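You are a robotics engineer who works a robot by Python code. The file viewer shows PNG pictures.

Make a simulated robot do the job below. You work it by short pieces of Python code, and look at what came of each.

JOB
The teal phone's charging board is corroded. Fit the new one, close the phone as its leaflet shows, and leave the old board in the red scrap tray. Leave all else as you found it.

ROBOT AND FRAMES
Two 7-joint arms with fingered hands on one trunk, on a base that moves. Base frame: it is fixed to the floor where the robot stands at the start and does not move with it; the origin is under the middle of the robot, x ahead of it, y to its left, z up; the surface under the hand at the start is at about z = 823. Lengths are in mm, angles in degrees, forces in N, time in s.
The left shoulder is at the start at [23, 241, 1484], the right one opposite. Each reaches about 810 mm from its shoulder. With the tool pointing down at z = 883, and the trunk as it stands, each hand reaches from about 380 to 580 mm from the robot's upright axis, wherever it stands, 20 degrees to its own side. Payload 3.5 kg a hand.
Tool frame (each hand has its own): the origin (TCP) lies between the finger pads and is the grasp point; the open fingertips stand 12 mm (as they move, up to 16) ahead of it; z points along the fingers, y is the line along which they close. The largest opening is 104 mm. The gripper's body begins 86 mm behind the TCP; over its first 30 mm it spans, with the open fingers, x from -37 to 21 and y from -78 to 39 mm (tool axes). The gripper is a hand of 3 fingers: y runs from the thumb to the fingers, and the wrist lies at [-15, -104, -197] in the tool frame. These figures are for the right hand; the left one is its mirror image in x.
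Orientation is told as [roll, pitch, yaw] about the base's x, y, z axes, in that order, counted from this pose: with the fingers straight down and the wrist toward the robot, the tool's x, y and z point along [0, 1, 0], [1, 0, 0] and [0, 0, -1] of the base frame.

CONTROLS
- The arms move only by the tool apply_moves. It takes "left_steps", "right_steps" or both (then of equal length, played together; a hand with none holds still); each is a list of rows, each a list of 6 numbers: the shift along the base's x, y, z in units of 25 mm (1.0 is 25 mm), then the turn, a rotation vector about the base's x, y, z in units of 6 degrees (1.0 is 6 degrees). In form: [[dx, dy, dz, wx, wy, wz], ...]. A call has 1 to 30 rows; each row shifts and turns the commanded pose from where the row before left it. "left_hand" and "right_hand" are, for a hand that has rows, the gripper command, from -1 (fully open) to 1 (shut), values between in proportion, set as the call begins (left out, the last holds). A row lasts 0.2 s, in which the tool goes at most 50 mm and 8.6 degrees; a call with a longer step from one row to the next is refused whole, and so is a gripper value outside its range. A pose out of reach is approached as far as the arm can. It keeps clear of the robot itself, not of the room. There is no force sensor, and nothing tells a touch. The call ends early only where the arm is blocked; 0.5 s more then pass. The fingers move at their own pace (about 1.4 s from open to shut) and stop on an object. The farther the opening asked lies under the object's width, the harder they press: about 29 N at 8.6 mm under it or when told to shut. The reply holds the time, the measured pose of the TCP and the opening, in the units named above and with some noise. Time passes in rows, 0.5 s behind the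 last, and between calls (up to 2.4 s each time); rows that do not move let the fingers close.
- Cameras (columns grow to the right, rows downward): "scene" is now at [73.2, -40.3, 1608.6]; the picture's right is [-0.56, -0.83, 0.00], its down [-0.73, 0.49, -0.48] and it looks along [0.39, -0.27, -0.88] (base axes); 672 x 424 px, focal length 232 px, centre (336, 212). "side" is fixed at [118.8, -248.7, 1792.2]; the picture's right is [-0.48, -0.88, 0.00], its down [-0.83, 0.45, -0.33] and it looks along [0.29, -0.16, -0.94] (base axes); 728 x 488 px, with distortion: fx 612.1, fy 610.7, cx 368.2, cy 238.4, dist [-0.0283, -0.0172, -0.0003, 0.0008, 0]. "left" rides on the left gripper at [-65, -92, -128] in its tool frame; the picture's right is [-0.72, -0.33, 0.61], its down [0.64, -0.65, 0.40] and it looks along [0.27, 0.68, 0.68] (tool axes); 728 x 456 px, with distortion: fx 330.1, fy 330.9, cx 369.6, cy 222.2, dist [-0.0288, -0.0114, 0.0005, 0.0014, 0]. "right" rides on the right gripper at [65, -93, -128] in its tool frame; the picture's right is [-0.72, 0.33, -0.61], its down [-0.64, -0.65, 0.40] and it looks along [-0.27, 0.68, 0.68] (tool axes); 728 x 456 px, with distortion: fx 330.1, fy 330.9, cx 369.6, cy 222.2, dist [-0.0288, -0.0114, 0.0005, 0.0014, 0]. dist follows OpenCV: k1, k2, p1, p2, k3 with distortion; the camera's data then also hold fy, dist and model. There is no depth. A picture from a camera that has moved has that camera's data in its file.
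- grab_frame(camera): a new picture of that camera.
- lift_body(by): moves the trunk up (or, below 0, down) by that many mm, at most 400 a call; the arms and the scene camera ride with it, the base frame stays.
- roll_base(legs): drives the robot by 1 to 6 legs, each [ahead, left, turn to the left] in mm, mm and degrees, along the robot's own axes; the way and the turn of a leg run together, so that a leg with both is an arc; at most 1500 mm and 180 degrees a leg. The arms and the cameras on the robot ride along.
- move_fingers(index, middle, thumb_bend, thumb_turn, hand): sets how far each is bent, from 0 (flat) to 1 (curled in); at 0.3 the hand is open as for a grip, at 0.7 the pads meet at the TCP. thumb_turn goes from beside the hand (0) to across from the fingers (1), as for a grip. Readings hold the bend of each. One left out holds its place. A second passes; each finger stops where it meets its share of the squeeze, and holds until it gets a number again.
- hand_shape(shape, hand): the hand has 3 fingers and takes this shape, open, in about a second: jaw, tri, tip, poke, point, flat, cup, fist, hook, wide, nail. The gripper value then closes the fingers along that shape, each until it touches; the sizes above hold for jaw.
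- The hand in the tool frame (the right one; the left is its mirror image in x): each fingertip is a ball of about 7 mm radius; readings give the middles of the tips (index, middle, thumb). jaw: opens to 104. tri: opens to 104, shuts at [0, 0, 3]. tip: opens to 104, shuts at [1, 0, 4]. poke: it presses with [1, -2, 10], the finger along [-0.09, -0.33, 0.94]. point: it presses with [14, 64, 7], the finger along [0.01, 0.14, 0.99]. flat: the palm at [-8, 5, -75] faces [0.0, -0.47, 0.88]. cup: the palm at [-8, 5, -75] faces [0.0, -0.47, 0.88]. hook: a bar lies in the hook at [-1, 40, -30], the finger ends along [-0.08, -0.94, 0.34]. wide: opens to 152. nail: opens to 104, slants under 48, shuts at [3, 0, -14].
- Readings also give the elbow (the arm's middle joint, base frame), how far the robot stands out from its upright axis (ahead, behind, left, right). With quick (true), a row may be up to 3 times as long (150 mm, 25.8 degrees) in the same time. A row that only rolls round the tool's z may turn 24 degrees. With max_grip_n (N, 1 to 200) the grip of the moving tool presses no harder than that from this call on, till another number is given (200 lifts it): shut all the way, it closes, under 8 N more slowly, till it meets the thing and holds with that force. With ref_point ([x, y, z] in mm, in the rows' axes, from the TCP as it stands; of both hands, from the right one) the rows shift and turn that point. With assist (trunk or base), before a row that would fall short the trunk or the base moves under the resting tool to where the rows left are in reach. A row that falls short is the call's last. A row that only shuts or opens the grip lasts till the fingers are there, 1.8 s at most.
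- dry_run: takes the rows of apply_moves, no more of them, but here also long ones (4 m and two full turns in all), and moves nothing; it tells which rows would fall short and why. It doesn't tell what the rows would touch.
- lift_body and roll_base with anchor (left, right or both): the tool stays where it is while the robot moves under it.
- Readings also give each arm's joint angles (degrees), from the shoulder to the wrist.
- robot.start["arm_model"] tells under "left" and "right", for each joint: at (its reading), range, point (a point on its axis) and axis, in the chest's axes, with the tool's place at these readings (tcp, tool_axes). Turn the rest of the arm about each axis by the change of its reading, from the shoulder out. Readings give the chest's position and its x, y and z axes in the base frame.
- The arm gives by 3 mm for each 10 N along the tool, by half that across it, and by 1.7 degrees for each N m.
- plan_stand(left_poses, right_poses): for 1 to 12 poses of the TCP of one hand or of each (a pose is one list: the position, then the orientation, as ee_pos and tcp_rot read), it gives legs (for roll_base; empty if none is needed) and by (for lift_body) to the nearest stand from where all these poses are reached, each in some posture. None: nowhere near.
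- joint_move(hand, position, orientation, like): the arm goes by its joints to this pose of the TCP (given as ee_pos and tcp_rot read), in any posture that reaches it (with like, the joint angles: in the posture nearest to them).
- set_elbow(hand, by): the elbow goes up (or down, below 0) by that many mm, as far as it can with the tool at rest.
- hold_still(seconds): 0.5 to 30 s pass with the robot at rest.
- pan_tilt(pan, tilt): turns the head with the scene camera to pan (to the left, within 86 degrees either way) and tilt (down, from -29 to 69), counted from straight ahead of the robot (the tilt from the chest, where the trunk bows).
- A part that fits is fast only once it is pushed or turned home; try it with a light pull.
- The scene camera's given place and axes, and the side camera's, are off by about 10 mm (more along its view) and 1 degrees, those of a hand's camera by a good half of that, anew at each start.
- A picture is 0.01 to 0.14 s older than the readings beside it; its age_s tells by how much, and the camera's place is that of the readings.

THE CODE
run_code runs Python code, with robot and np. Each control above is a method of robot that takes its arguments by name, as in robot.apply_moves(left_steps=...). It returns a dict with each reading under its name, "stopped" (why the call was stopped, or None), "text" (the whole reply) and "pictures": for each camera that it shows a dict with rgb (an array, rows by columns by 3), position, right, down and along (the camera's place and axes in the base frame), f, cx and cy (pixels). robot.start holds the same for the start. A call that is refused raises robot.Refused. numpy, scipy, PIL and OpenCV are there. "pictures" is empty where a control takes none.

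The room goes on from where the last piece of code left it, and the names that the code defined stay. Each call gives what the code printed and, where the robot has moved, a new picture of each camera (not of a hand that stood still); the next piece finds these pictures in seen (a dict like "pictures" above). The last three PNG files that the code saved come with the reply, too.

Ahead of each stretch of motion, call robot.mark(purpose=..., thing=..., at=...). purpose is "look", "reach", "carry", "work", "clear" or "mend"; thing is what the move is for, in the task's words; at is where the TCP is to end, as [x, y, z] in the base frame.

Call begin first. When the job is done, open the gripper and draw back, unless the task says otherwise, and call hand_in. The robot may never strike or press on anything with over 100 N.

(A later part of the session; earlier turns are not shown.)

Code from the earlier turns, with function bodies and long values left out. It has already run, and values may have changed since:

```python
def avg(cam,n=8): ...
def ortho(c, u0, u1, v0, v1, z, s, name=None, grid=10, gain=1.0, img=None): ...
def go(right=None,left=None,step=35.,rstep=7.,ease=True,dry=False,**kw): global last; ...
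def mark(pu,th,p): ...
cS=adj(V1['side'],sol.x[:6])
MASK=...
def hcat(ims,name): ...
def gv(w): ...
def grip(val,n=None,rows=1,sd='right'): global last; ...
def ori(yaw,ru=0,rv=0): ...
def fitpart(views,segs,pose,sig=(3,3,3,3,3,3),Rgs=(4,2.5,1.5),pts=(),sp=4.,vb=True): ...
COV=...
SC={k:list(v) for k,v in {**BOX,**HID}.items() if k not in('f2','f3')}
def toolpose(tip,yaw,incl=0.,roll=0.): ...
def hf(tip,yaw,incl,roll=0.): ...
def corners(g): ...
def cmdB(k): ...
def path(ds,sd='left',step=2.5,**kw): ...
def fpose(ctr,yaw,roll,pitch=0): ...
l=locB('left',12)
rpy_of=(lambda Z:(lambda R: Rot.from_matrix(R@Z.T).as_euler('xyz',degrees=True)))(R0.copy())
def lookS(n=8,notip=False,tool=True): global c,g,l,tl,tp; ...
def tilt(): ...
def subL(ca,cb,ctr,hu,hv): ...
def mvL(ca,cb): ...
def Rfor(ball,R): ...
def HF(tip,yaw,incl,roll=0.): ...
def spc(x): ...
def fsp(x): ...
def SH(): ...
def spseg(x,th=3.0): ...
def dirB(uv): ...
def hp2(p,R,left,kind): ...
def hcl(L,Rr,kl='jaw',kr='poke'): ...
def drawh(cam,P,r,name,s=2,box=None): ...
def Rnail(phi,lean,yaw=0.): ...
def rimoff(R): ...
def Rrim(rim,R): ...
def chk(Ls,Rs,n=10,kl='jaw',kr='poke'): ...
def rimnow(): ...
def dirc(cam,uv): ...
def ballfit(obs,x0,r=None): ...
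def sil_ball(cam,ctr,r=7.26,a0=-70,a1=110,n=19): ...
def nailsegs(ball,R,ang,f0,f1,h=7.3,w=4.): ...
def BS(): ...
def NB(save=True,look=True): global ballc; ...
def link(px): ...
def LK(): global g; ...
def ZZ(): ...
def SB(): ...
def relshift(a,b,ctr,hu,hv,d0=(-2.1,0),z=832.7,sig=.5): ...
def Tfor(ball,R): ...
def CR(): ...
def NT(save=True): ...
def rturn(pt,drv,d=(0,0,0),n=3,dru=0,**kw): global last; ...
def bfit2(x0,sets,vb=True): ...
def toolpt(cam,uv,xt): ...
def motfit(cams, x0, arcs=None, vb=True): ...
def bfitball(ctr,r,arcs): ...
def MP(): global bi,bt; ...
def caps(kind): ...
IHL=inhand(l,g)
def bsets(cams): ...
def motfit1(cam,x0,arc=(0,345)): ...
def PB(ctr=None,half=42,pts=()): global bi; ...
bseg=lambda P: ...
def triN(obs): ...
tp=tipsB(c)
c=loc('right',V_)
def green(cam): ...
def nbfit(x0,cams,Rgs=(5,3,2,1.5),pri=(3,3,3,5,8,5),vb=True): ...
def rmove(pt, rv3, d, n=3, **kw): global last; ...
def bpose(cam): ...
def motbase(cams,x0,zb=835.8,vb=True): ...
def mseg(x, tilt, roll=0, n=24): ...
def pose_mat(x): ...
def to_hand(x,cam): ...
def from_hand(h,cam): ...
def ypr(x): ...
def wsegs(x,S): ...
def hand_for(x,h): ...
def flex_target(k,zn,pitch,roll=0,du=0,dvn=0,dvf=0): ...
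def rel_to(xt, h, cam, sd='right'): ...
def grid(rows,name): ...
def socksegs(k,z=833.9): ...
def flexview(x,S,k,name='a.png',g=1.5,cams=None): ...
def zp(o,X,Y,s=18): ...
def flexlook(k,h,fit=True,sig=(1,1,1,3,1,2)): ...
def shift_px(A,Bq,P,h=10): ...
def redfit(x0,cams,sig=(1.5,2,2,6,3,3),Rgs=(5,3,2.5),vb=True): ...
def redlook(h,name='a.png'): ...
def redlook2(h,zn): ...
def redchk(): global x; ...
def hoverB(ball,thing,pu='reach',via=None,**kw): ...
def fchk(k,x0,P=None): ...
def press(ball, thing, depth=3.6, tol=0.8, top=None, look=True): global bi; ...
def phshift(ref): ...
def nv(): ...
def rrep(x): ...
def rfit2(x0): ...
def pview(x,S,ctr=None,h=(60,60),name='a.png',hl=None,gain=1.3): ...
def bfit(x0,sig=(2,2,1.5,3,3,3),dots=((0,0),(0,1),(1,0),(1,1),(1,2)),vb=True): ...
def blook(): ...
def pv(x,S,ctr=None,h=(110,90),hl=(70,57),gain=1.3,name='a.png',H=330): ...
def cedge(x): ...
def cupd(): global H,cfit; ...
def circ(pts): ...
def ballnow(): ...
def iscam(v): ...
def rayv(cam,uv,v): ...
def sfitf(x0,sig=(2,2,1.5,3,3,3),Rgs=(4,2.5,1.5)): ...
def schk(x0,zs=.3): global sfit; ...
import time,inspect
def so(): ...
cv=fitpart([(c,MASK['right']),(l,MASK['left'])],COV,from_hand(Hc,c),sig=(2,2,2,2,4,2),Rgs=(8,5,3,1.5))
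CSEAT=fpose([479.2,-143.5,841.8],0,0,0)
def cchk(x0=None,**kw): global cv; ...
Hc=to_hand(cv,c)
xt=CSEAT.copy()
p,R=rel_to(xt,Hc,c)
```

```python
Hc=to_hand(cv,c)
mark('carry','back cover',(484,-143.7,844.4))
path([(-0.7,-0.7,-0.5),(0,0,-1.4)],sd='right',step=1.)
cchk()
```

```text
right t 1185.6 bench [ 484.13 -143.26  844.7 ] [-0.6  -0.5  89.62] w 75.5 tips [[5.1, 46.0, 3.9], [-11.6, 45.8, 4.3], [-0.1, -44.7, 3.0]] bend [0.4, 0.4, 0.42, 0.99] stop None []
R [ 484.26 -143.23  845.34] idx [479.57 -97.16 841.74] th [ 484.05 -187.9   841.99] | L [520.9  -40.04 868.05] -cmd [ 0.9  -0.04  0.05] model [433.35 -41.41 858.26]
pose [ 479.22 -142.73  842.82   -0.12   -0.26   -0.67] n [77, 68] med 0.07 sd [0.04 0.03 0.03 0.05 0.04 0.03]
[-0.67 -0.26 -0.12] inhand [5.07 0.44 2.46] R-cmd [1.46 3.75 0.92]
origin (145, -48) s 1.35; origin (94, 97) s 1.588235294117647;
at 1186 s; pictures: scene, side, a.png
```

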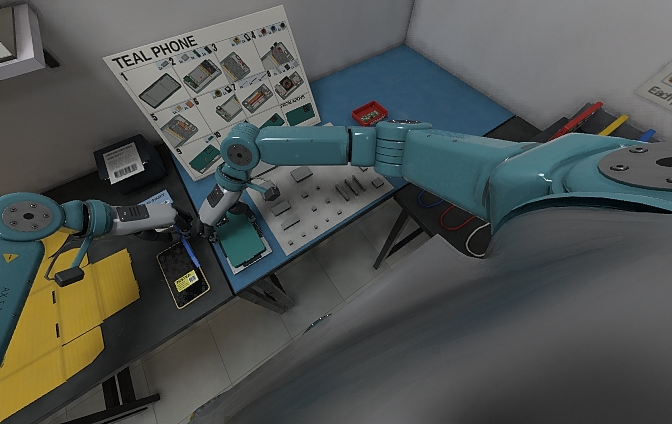

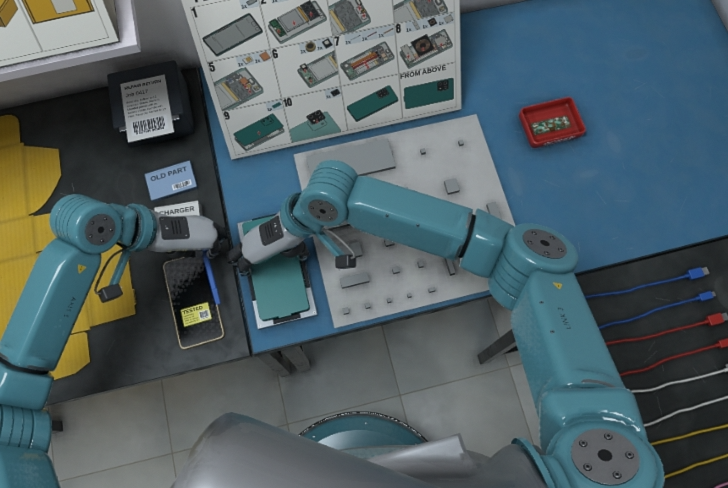

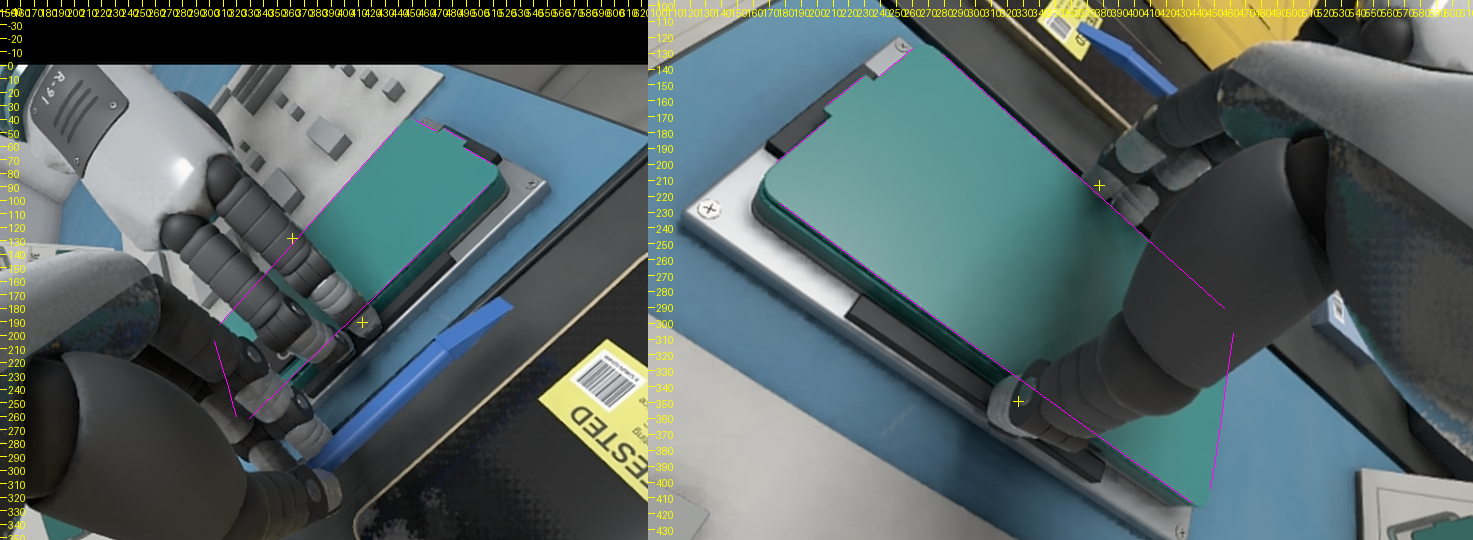

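```python
Hc=to_hand(cv,c)
rmove(cv[:3],(0.3,0.15,0.6),(0,-0.7,0.6),n=2)
cchk()
hcat([ortho(cm,385,572,-195,-92,841.,4,None,gain=1.5) for cm in (c,l)],'b.png')
```

```text
right t 1186.0 bench [ 484.93 -144.71  844.7 ] [-0.7  -0.7  90.22] w 75.5 tips [[5.1, 46.0, 3.9], [-11.6, 45.8, 4.3], [-0.1, -44.7, 3.0]] bend [0.4, 0.4, 0.43, 0.99] stop None []
R [ 484.52 -143.71  844.98] idx [479.41 -97.68 841.51] th [ 484.71 -188.38  841.5 ] | L [520.93 -40.07 867.87] -cmd [ 0.93 -0.07 -0.13] model [433.38 -41.44 858.11]
pose [ 479.47 -143.25  842.52   -0.06   -0.54   -0.18] n [77, 65] med 0.16 sd [0.04 0.03 0.03 0.05 0.04 0.03]
[-0.18 -0.54 -0.06] inhand [5.08 0.44 2.41] R-cmd [ 1.7   3.93 -0.02]
origin (145, -48) s 1.35; origin (94, 97) s 1.588235294117647;
at 1186 s; pictures: scene, side, a.png, b.png
```

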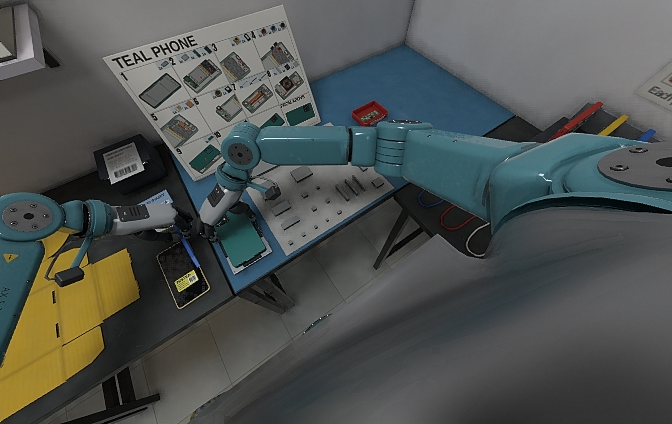

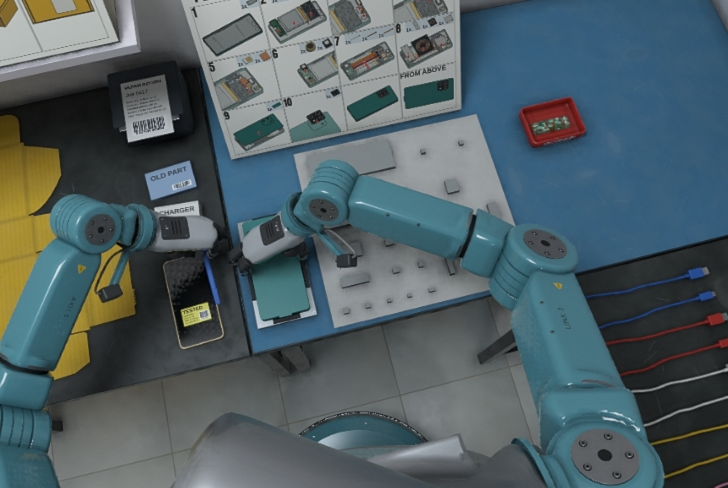

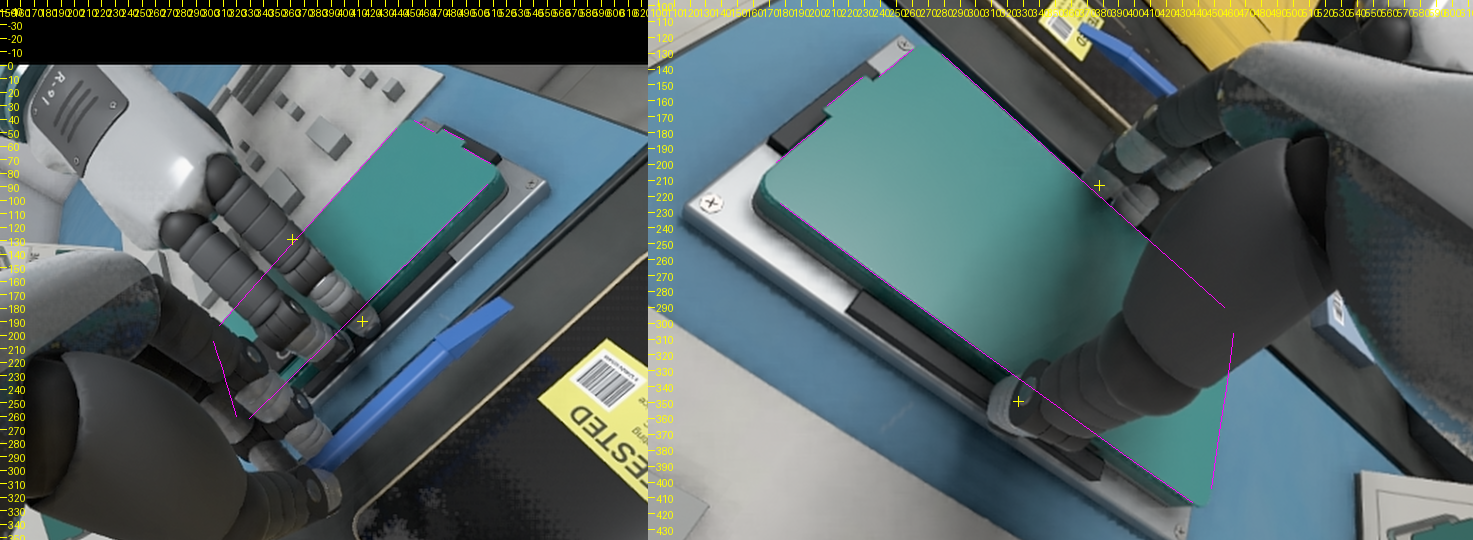

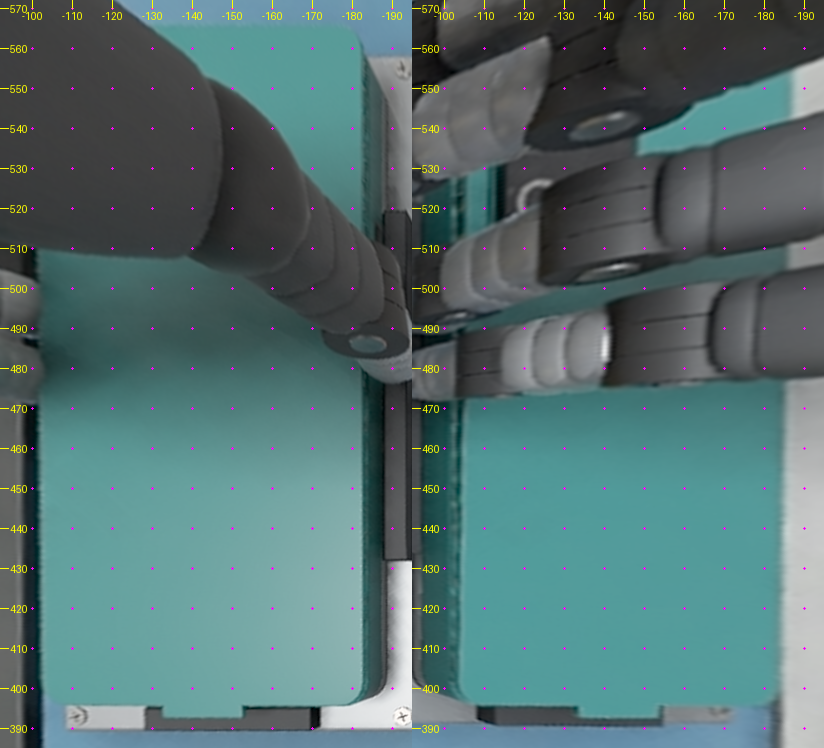

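```python
mark('clear','back cover',(484,-143.7,864))
grip(gv(92),rows=4)
path([(0,0,6),(0,0,12)],sd='right',step=6.)
cchk(cv)
hcat([ortho(cm,385,572,-195,-92,841.8,4,None,gain=1.5) for cm in (c,l)],'b.png'); print(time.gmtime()[3:6])
```

```text
right t 1187.8 bench [ 483.77 -145.01  843.1 ] [-0.6  -0.6  90.12] w 91.0 tips [[7.0, 52.5, 3.6], [-10.7, 54.5, 3.7], [-0.1, -53.9, 3.2]] bend [0.35, 0.34, 0.36, 0.98] stop None []
right t 1188.8 bench [ 484.58 -144.18  861.9 ] [-0.6  -0.6  90.12] w 91.0 tips [[7.0, 52.5, 3.6], [-10.7, 54.5, 3.7], [-0.1, -53.9, 3.2]] bend [0.35, 0.34, 0.36, 0.98] stop None []
R [ 483.98 -144.79  862.85] idx [476.98 -92.27 859.63] th [ 484.17 -198.66  859.18] | L [521.   -40.25 867.93] -cmd [ 1.   -0.25 -0.07] model [433.44 -41.62 858.16]
pose [ 479.29 -143.6   841.71    0.04    0.06   -0.21] n [62, 74] med 0.09 sd [0.04 0.03 0.04 0.06 0.05 0.04]
[-0.21  0.06  0.04] inhand [ 4.94  1.01 21.09] R-cmd [ 1.16  2.84 -0.14]
origin (146, -48) s 1.35; origin (76, 107) s 1.588235294117647; (16, 15, 21)
at 1189 s; pictures: scene, right, side, a.png, b.png
```

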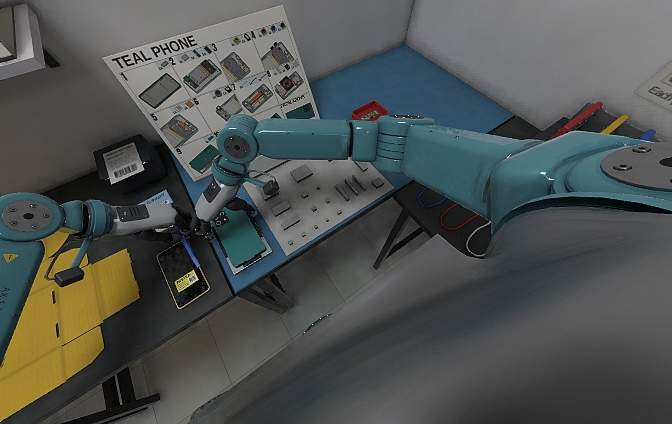

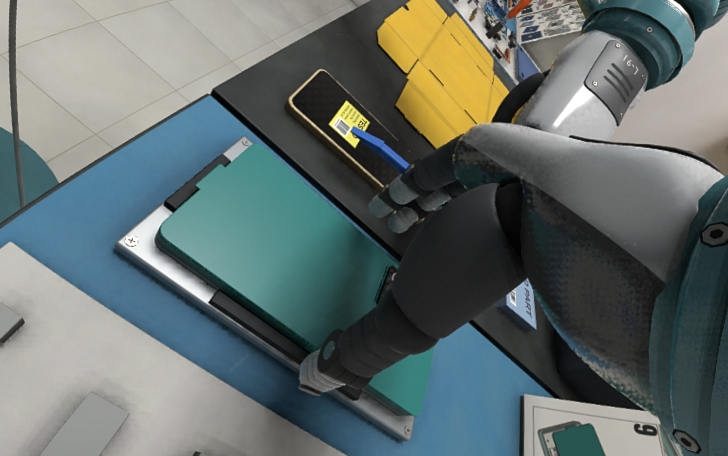

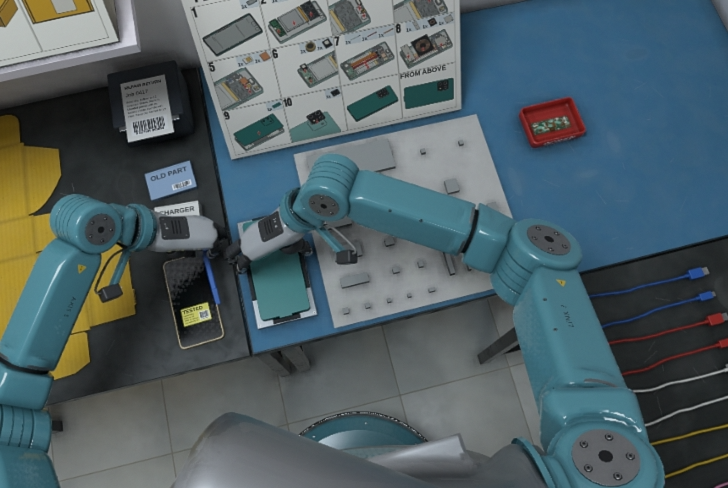

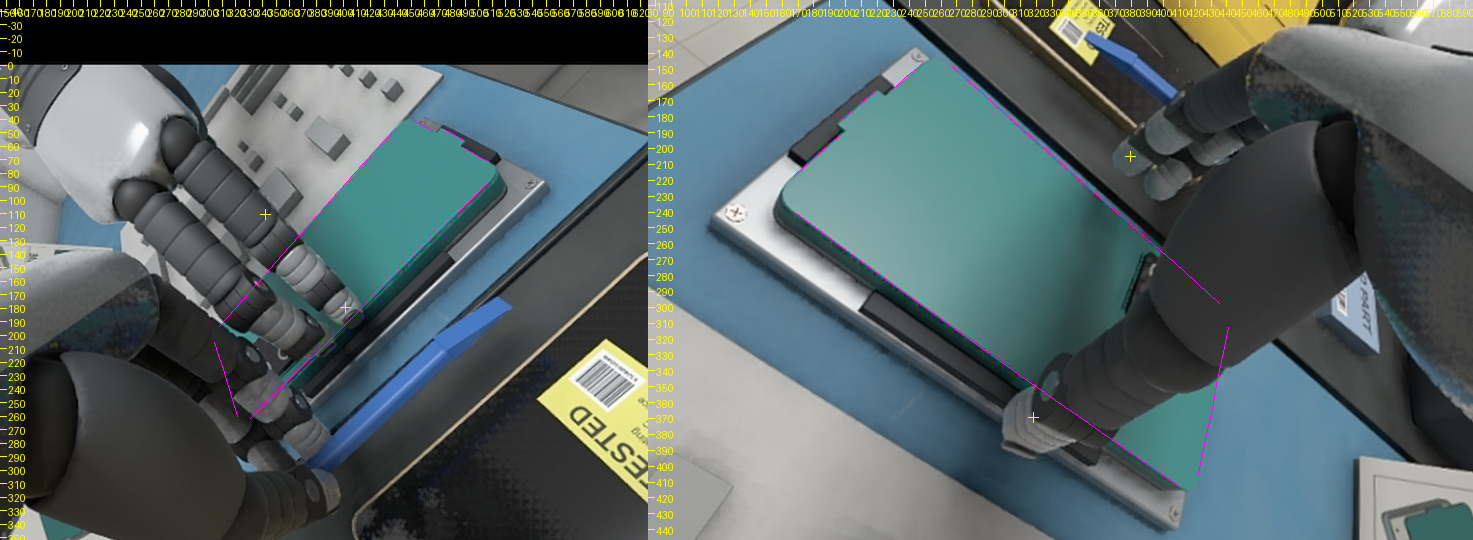

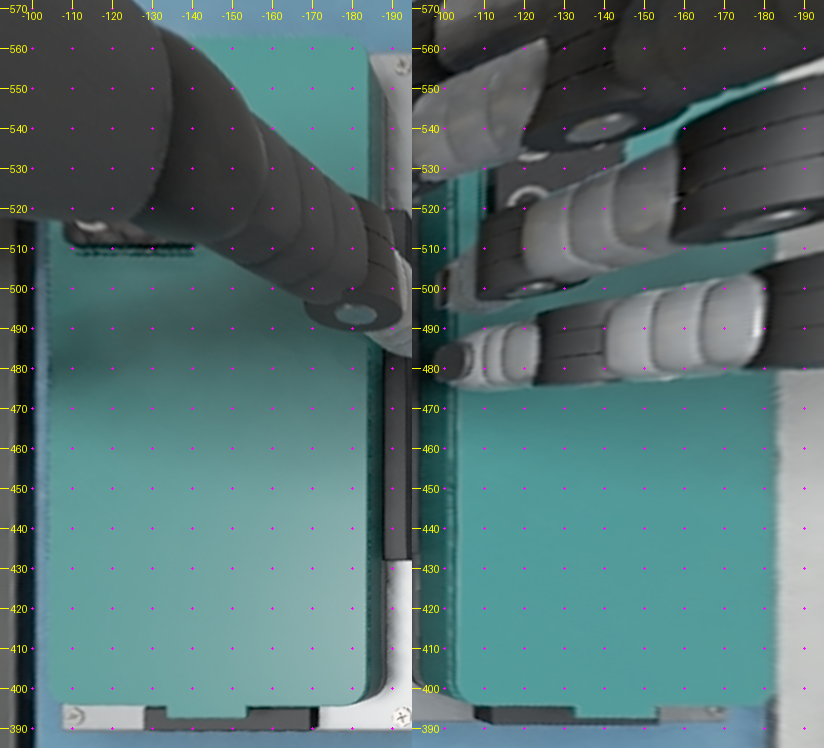

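```python
mark('work','back cover',(478,-143.5,853))
p,R=cmdB('right'); off=c['tcp']-p
R90=ori(90,0,0)
go(right=[(np.array([477.5,-143.5,858.5])-off,R90)],step=1.5,right_hand=gv(3),max_grip_n=200)
grip(gv(3),rows=3)
lookS(tool=False); print(tp)
d=853.0-c['tcp'][2]; off=c['tcp']-cmdB('right')[0]
path([(0,0,d+.8),(0,0,-7.8),(0,0,.01),(0,0,.01)],sd='right',step=2.)
cchk(cv); print('give',(c['tcp']-cmdB('right')[0]-off).round(2),tp)
```

```text
right t 1190.9 bench [ 476.97 -144.74  855.7 ] [ 0.2  -0.2  89.62] w 39.3 tips [[5.3, 27.1, 4.0], [-10.9, 23.7, 3.6], [-0.3, -26.5, 3.2]] bend [0.55, 0.57, 0.55, 1.0] stop None []
right t 1192.1 bench [ 477.02 -144.52  855.9 ] [ 0.3  -0.1  89.62] w 7.8 tips [[6.3, 8.0, 3.8], [-10.6, 9.5, 3.8], [-0.1, -14.2, 3.2]] bend [0.68, 0.69, 0.65, 1.0] stop None []
R [ 476.9  -144.31  858.11] idx [ 470.64 -136.28  854.33] th [ 476.89 -158.52  854.92] | L [521.09 -40.09 868.15] -cmd [ 1.09 -0.09  0.15] model [433.54 -41.43 858.35]
[[ 470.64 -136.28  854.33]
 [ 487.54 -134.89  854.26]
 [ 476.89 -158.52  854.92]]
right t 1193.7 bench [ 476.61 -142.98  853.3 ] [ 0.2  -0.1  89.52] w 3.3 tips [[6.3, 8.0, 3.8], [-10.6, 9.5, 3.8], [0.5, -10.5, 2.7]] bend [0.69, 0.69, 0.69, 1.0] stop None []
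R [ 476.62 -143.62  853.89] idx [ 470.38 -135.57  850.1 ] th [ 476.02 -154.11  851.2 ] | L [520.46 -40.3  868.51] -cmd [ 0.46 -0.3   0.51] model [432.92 -41.64 858.67]
pose [ 479.15 -143.21  841.84   -0.21    0.19   -0.24] n [77, 85] med 0.19 sd [0.04 0.03 0.03 0.06 0.04 0.03]
[-0.24  0.19 -0.21] inhand [-2.56  0.43 12.05] R-cmd [0.28 2.73 7.34]
origin (146, -47) s 1.35; origin (94, 110) s 1.588235294117647; give [-0.28  0.7   7.87] [[ 470.38 -135.57  850.1 ]
 [ 487.29 -134.21  850.06]
 [ 476.02 -154.11  851.2 ]]
at 1194 s; pictures: scene, right, side, a.png
```

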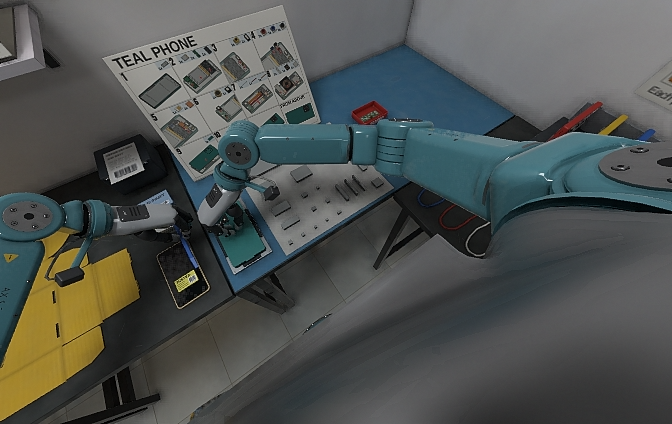

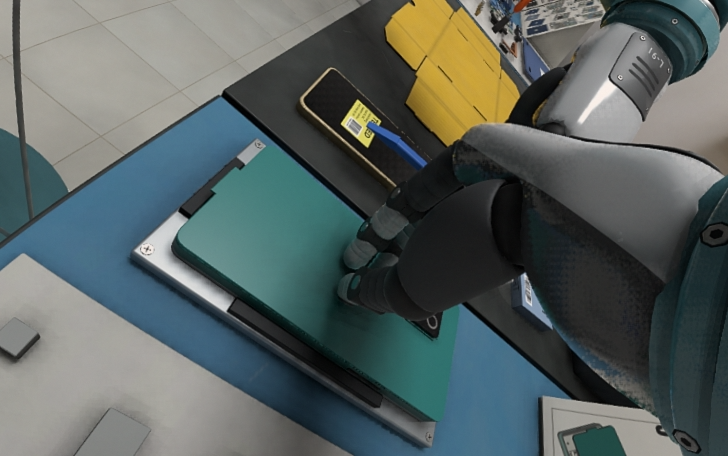

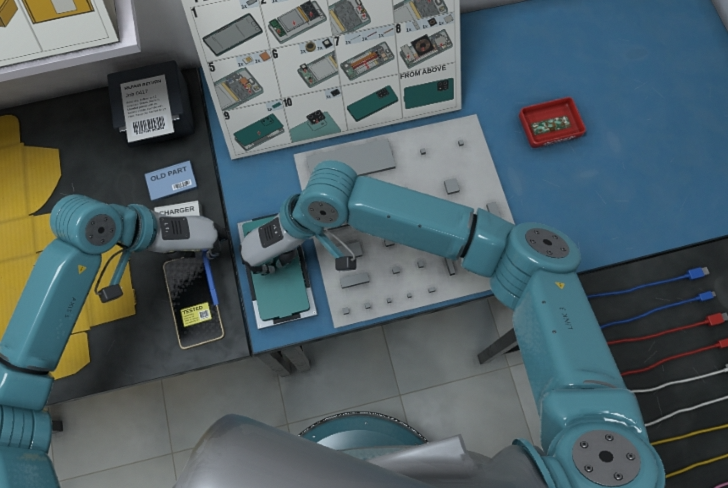

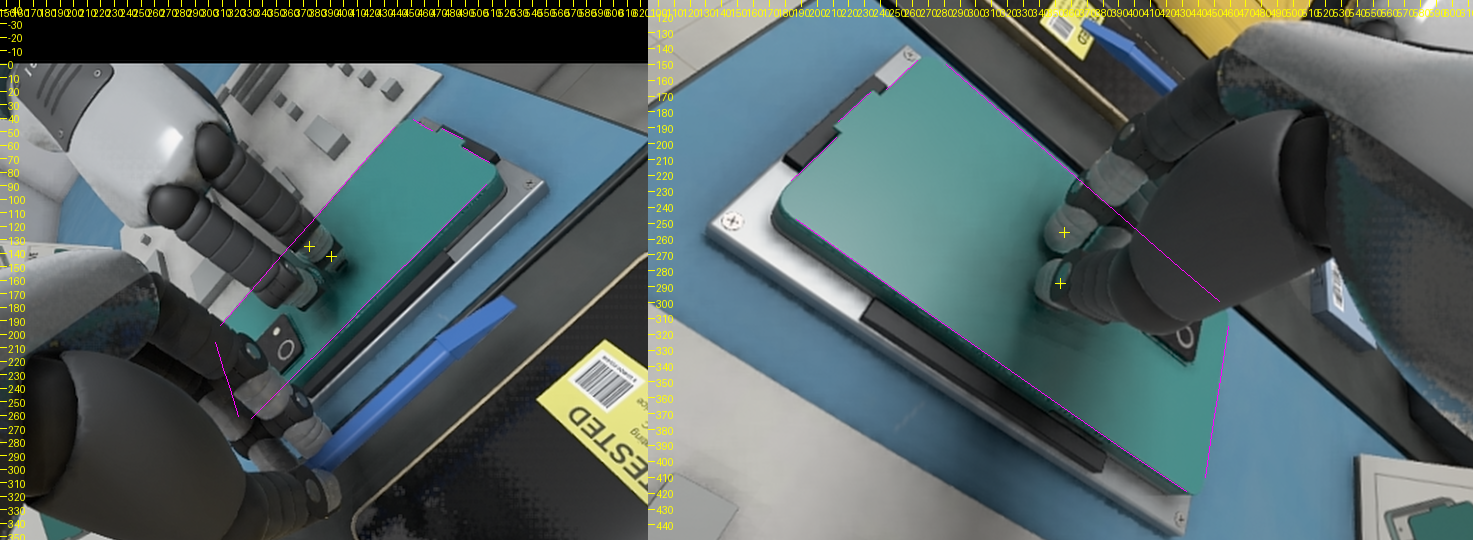

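```python
mark('work','back cover',(480.5,-143.5,853.5))
path([(0,0,5.6),(4.0,0,0),(0,0,.01)],sd='right',step=2.)
cchk(cv,sig=(3,2,1,1,1,2),Rgs=(6,3,2,1.5)); print(tp)
hcat([ortho(cm,385,572,-195,-92,841.8,4,None,gain=1.5) for cm in (c,l)],'b.png')
```

```text
right t 1195.2 bench [ 478.88 -142.17  853.7 ] [ 0.3  -0.1  89.62] w 3.7 tips [[6.3, 8.0, 3.8], [-10.6, 9.5, 3.8], [-0.7, -7.9, 1.8]] bend [0.69, 0.69, 0.68, 1.0] stop None []
R [ 479.29 -143.05  853.69] idx [ 473.03 -135.01  849.91] th [ 479.92 -150.95  851.9 ] | L [520.83 -40.15 868.24] -cmd [ 0.83 -0.15  0.24] model [433.28 -41.52 858.43]
pose [ 479.26 -143.03  841.87    0.04    0.27   -0.25] n [78, 83] med 0.21 sd [0.04 0.03 0.04 0.06 0.05 0.04]
[-0.25  0.27  0.04] inhand [-0.03  0.03 11.83] R-cmd [-1.04  3.3   1.53]
origin (146, -48) s 1.35; origin (91, 108) s 1.588235294117647; [[ 473.03 -135.01  849.91]
 [ 489.94 -133.63  849.83]
 [ 479.92 -150.95  851.9 ]]
at 1195 s; pictures: scene, side, a.png, b.png
```

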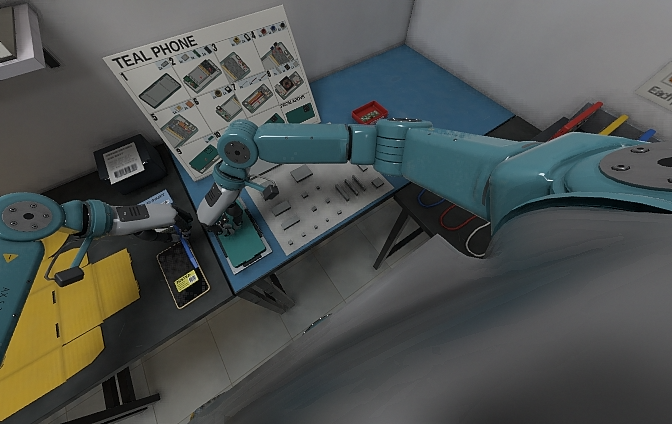

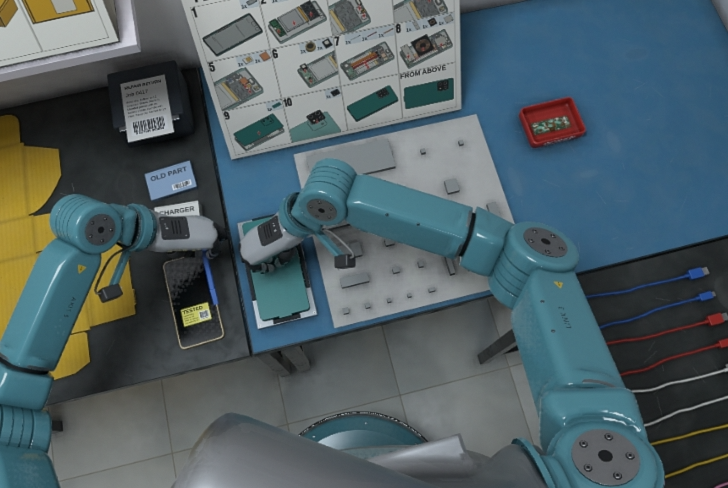

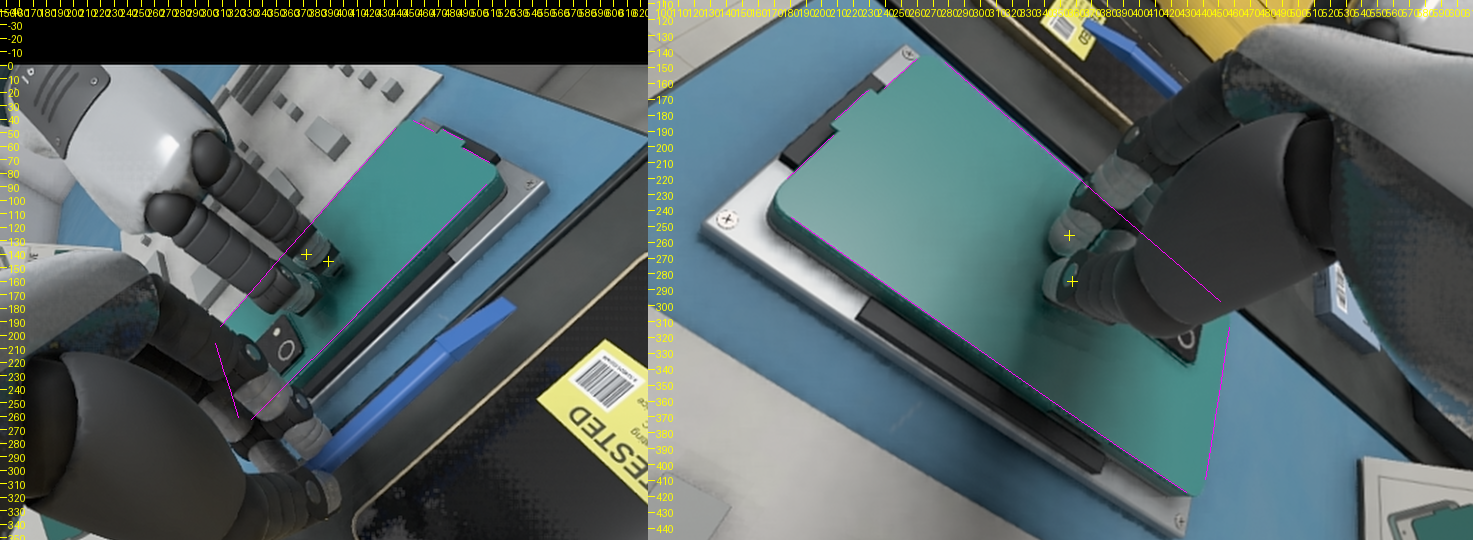

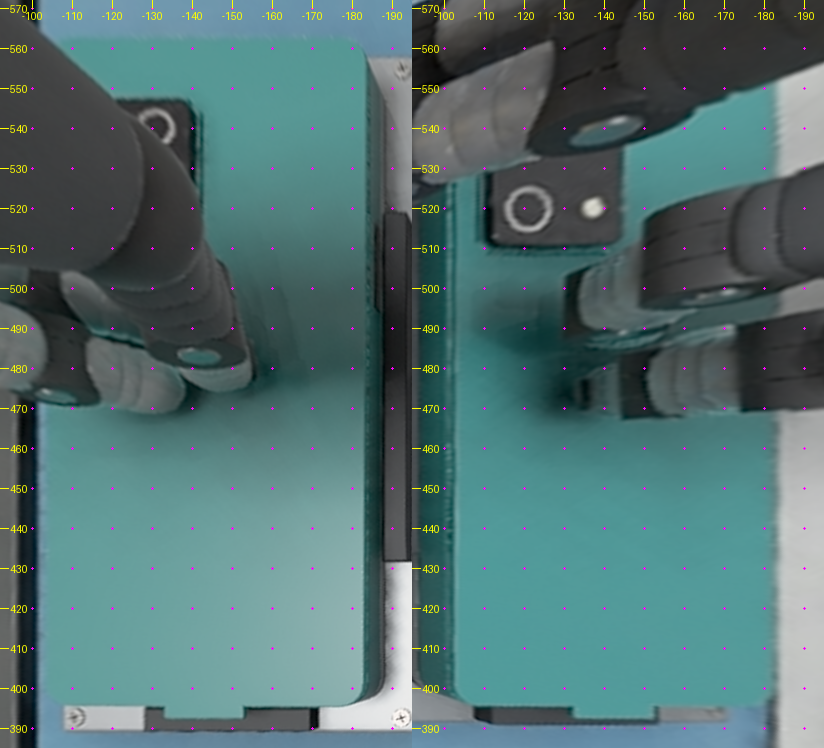

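```python
print(IHL[0],IHL[1].round(2),cmdB('left')); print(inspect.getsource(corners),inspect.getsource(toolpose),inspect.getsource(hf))
for yw,pt in ((-180,(392,-354,835)),(-165,(400,-325,835)),(-155,(410,-315,835))):
    go(left=[(np.array([500,-150,900.]),ori(-100,0,0)),(np.array(pt,float),ori(yw,0,0))],dry=True,step=60.,rstep=12.)
sv=avg('side',4); cs=dict(cS); cs['rgb']=sv['rgb']; cs['fl']=sv['fl']
hcat([ortho(cs,350,680,-420,-90,832.,2.4,None,gain=1.3,grid=20),ortho(cs,350,680,-420,-90,823.,2.4,None,gain=1.3,grid=20)],'a.png')
print([ (k,v) for k,v in (SC.items() if isinstance(SC,dict) else enumerate(SC))])
```

```text
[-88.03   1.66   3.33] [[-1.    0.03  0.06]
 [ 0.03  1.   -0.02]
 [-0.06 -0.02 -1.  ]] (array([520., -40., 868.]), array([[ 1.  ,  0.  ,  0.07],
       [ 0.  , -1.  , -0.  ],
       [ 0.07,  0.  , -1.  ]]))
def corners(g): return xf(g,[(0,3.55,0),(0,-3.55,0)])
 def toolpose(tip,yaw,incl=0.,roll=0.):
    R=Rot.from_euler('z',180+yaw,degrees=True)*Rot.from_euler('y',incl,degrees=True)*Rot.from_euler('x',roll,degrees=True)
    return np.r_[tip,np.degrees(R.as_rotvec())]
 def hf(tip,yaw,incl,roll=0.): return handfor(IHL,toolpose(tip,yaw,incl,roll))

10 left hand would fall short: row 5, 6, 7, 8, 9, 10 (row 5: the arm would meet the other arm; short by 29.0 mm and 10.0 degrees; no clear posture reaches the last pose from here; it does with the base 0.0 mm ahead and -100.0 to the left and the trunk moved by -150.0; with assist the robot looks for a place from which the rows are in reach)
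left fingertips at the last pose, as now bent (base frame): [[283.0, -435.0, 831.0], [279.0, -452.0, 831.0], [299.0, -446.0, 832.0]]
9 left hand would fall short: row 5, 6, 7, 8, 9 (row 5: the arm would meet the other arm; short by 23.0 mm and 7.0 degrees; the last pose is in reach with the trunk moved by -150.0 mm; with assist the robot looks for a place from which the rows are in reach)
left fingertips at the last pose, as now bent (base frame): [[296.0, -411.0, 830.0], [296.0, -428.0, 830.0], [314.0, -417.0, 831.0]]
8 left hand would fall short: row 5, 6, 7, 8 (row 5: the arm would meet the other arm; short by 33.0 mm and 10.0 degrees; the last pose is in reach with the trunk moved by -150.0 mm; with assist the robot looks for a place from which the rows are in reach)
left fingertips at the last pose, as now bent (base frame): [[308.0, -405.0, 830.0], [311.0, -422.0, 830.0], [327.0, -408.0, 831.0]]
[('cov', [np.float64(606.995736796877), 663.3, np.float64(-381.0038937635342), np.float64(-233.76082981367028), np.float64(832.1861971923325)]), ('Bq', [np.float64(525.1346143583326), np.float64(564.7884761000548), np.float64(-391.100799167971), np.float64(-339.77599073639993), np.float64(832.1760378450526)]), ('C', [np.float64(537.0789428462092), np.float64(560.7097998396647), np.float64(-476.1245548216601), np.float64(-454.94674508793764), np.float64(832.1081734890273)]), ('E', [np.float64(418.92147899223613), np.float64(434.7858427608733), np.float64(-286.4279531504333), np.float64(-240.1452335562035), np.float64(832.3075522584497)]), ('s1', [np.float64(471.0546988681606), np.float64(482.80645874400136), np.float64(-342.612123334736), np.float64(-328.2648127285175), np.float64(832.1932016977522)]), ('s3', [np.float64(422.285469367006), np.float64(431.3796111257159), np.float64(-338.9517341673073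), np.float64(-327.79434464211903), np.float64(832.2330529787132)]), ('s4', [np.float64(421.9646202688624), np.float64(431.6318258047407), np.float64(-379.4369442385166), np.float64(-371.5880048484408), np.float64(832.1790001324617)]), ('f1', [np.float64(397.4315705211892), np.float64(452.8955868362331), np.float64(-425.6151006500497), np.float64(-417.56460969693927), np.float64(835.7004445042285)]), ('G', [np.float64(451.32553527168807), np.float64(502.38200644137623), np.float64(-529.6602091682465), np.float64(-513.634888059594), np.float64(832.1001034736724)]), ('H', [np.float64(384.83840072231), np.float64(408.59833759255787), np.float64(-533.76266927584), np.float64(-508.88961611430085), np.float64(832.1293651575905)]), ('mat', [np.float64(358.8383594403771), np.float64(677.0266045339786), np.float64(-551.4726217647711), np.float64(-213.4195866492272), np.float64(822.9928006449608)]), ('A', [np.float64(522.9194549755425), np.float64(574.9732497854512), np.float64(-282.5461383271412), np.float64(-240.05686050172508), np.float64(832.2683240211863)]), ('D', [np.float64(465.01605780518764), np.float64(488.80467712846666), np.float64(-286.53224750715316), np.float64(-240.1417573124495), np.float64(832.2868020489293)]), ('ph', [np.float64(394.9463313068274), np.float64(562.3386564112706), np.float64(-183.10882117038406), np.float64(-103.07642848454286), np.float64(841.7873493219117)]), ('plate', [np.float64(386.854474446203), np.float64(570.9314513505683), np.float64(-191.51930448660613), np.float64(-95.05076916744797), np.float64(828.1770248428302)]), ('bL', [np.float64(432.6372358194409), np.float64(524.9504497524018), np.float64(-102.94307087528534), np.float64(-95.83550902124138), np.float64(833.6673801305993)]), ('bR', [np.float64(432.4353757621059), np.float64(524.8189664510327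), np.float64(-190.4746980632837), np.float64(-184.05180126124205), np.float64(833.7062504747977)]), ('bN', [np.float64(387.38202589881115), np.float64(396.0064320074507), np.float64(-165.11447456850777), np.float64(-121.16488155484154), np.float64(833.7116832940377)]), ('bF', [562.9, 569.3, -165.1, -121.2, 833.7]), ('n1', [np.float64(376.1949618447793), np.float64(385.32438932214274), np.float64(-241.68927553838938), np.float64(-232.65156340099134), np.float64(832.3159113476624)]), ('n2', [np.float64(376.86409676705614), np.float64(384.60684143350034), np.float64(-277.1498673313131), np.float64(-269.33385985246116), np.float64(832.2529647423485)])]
at 1195 s; pictures: scene, side, a.png
```

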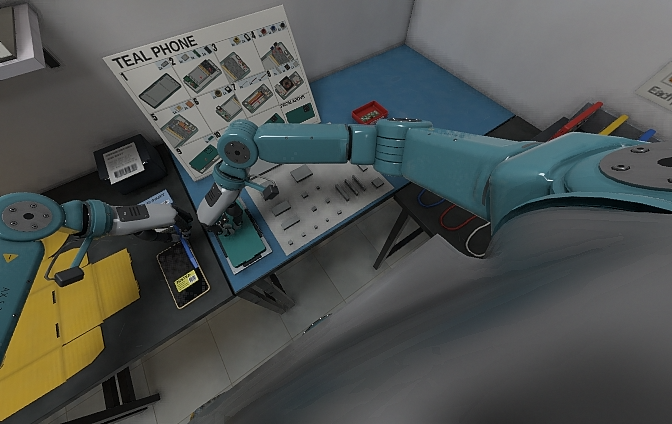

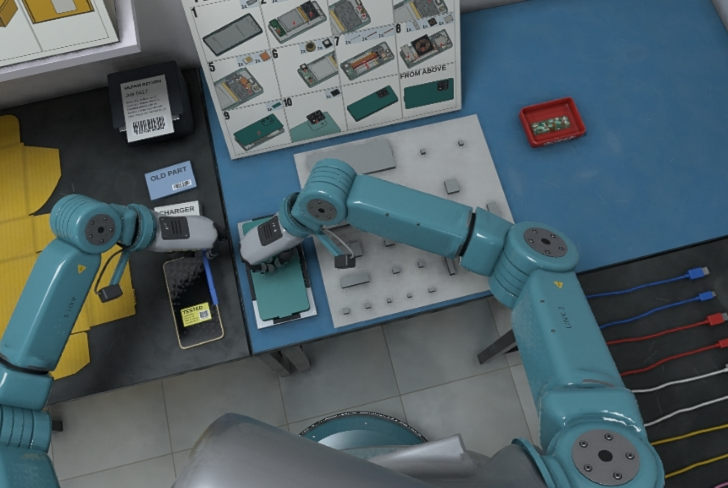

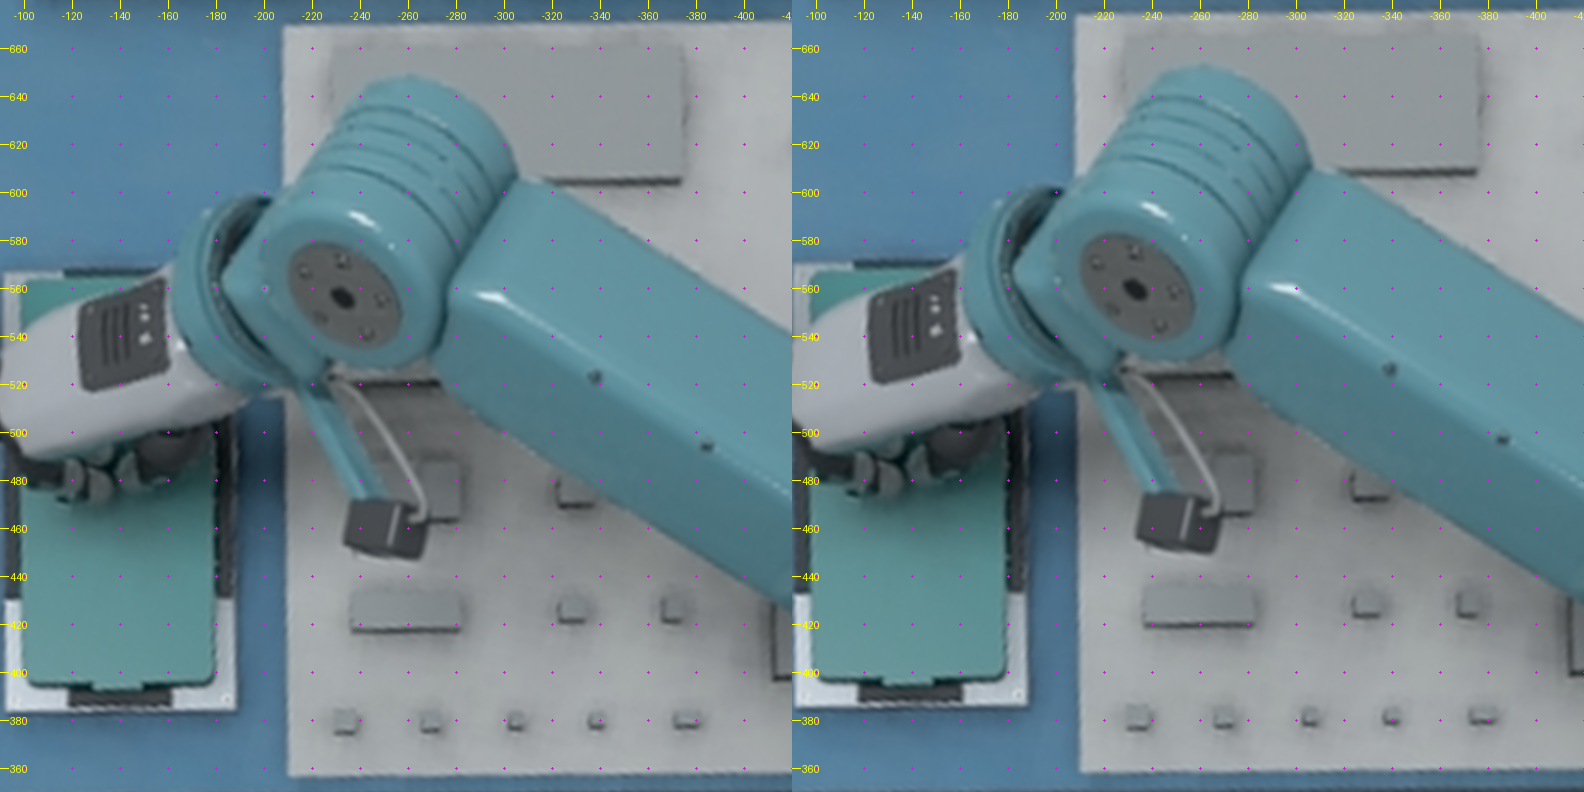

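```python
p,R=cmdB('right'); pl,Rl=cmdB('left')
Lq=(pl+[0,28,6],Rl); off=np.array([0.5,2.8,0])
T=np.array([526.,-127.5,861.5])-off
print(hcl(Lq,(T,R90),'jaw','jaw'))
mark('work','camera island',(526,-127.5,856))
go(right=[(p+[0,0,10],R90),(np.array([505,-137,865.]),R90),(T,R90)],left=[Lq],step=9.)
lookS(tool=False); print(tp)
d=855.6-c['tcp'][2]; off=c['tcp']-cmdB('right')[0]
path([(0,0,d+1),(0,0,-5.8),(0,0,.01)],sd='right',step=2.)
cchk(cv); print('give',(c['tcp']-cmdB('right')[0]-off).round(2),tp)
```

```text
(39, array([507., -41., 916.]), array([ 515., -102.,  916.]))
right t 1197.3 bench [ 525.86 -127.78  860.9 ] [ 0.3  -0.1  89.62] w 4.8 tips [[6.3, 8.0, 3.8], [-10.6, 9.5, 3.8], [0.0, -10.0, 2.4]] bend [0.69, 0.69, 0.68, 1.0] stop None []
left t 1197.3 bench [517.7  -13.25 873.8 ] [  4.3    0.2  -90.18] w 2.6 tips [[-6.3, 7.1, 4.3], [11.1, 6.9, 4.9], [-0.5, -10.7, 3.1]] bend [0.7, 0.7, 0.67, 1.0] stop None []
R [ 525.51 -128.05  861.33] idx [ 519.24 -120.01  857.56] th [ 525.43 -138.06  858.94] | L [519.59 -12.55 874.51] -cmd [-0.41 -0.55  0.51] model [432.05 -13.95 864.63]
[[ 519.24 -120.01  857.56]
 [ 536.15 -118.63  857.46]
 [ 525.43 -138.06  858.94]]
right t 1199.0 bench [ 526.17 -125.83  855.9 ] [ 0.3  -0.2  89.62] w 4.4 tips [[6.3, 8.0, 3.8], [-10.6, 9.5, 3.8], [0.0, -10.0, 2.4]] bend [0.7, 0.69, 0.68, 1.0] stop None []
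R [ 525.68 -127.64  856.41] idx [ 519.42 -119.59  852.66] th [ 525.6  -137.63  853.99] | L [518.64 -13.02 874.  ] -cmd [-1.36 -1.02  0.  ] model [431.09 -14.55 864.2 ]
pose [ 479.13 -142.79  841.65    0.19    0.07   -0.23] n [75, 76] med 0.08 sd [0.04 0.03 0.04 0.05 0.05 0.03]
[-0.23  0.07  0.19] inhand [ 46.39 -15.49  14.91] R-cmd [0.18 2.66 5.44]
origin (137, -60) s 1.35; origin (7, 79) s 1.588235294117647; give [0.17 0.42 5.6 ] [[ 519.42 -119.59  852.66]
 [ 536.33 -118.2   852.6 ]
 [ 525.6  -137.63  853.99]]
at 1199 s; pictures: scene, right, left, side, a.png
```

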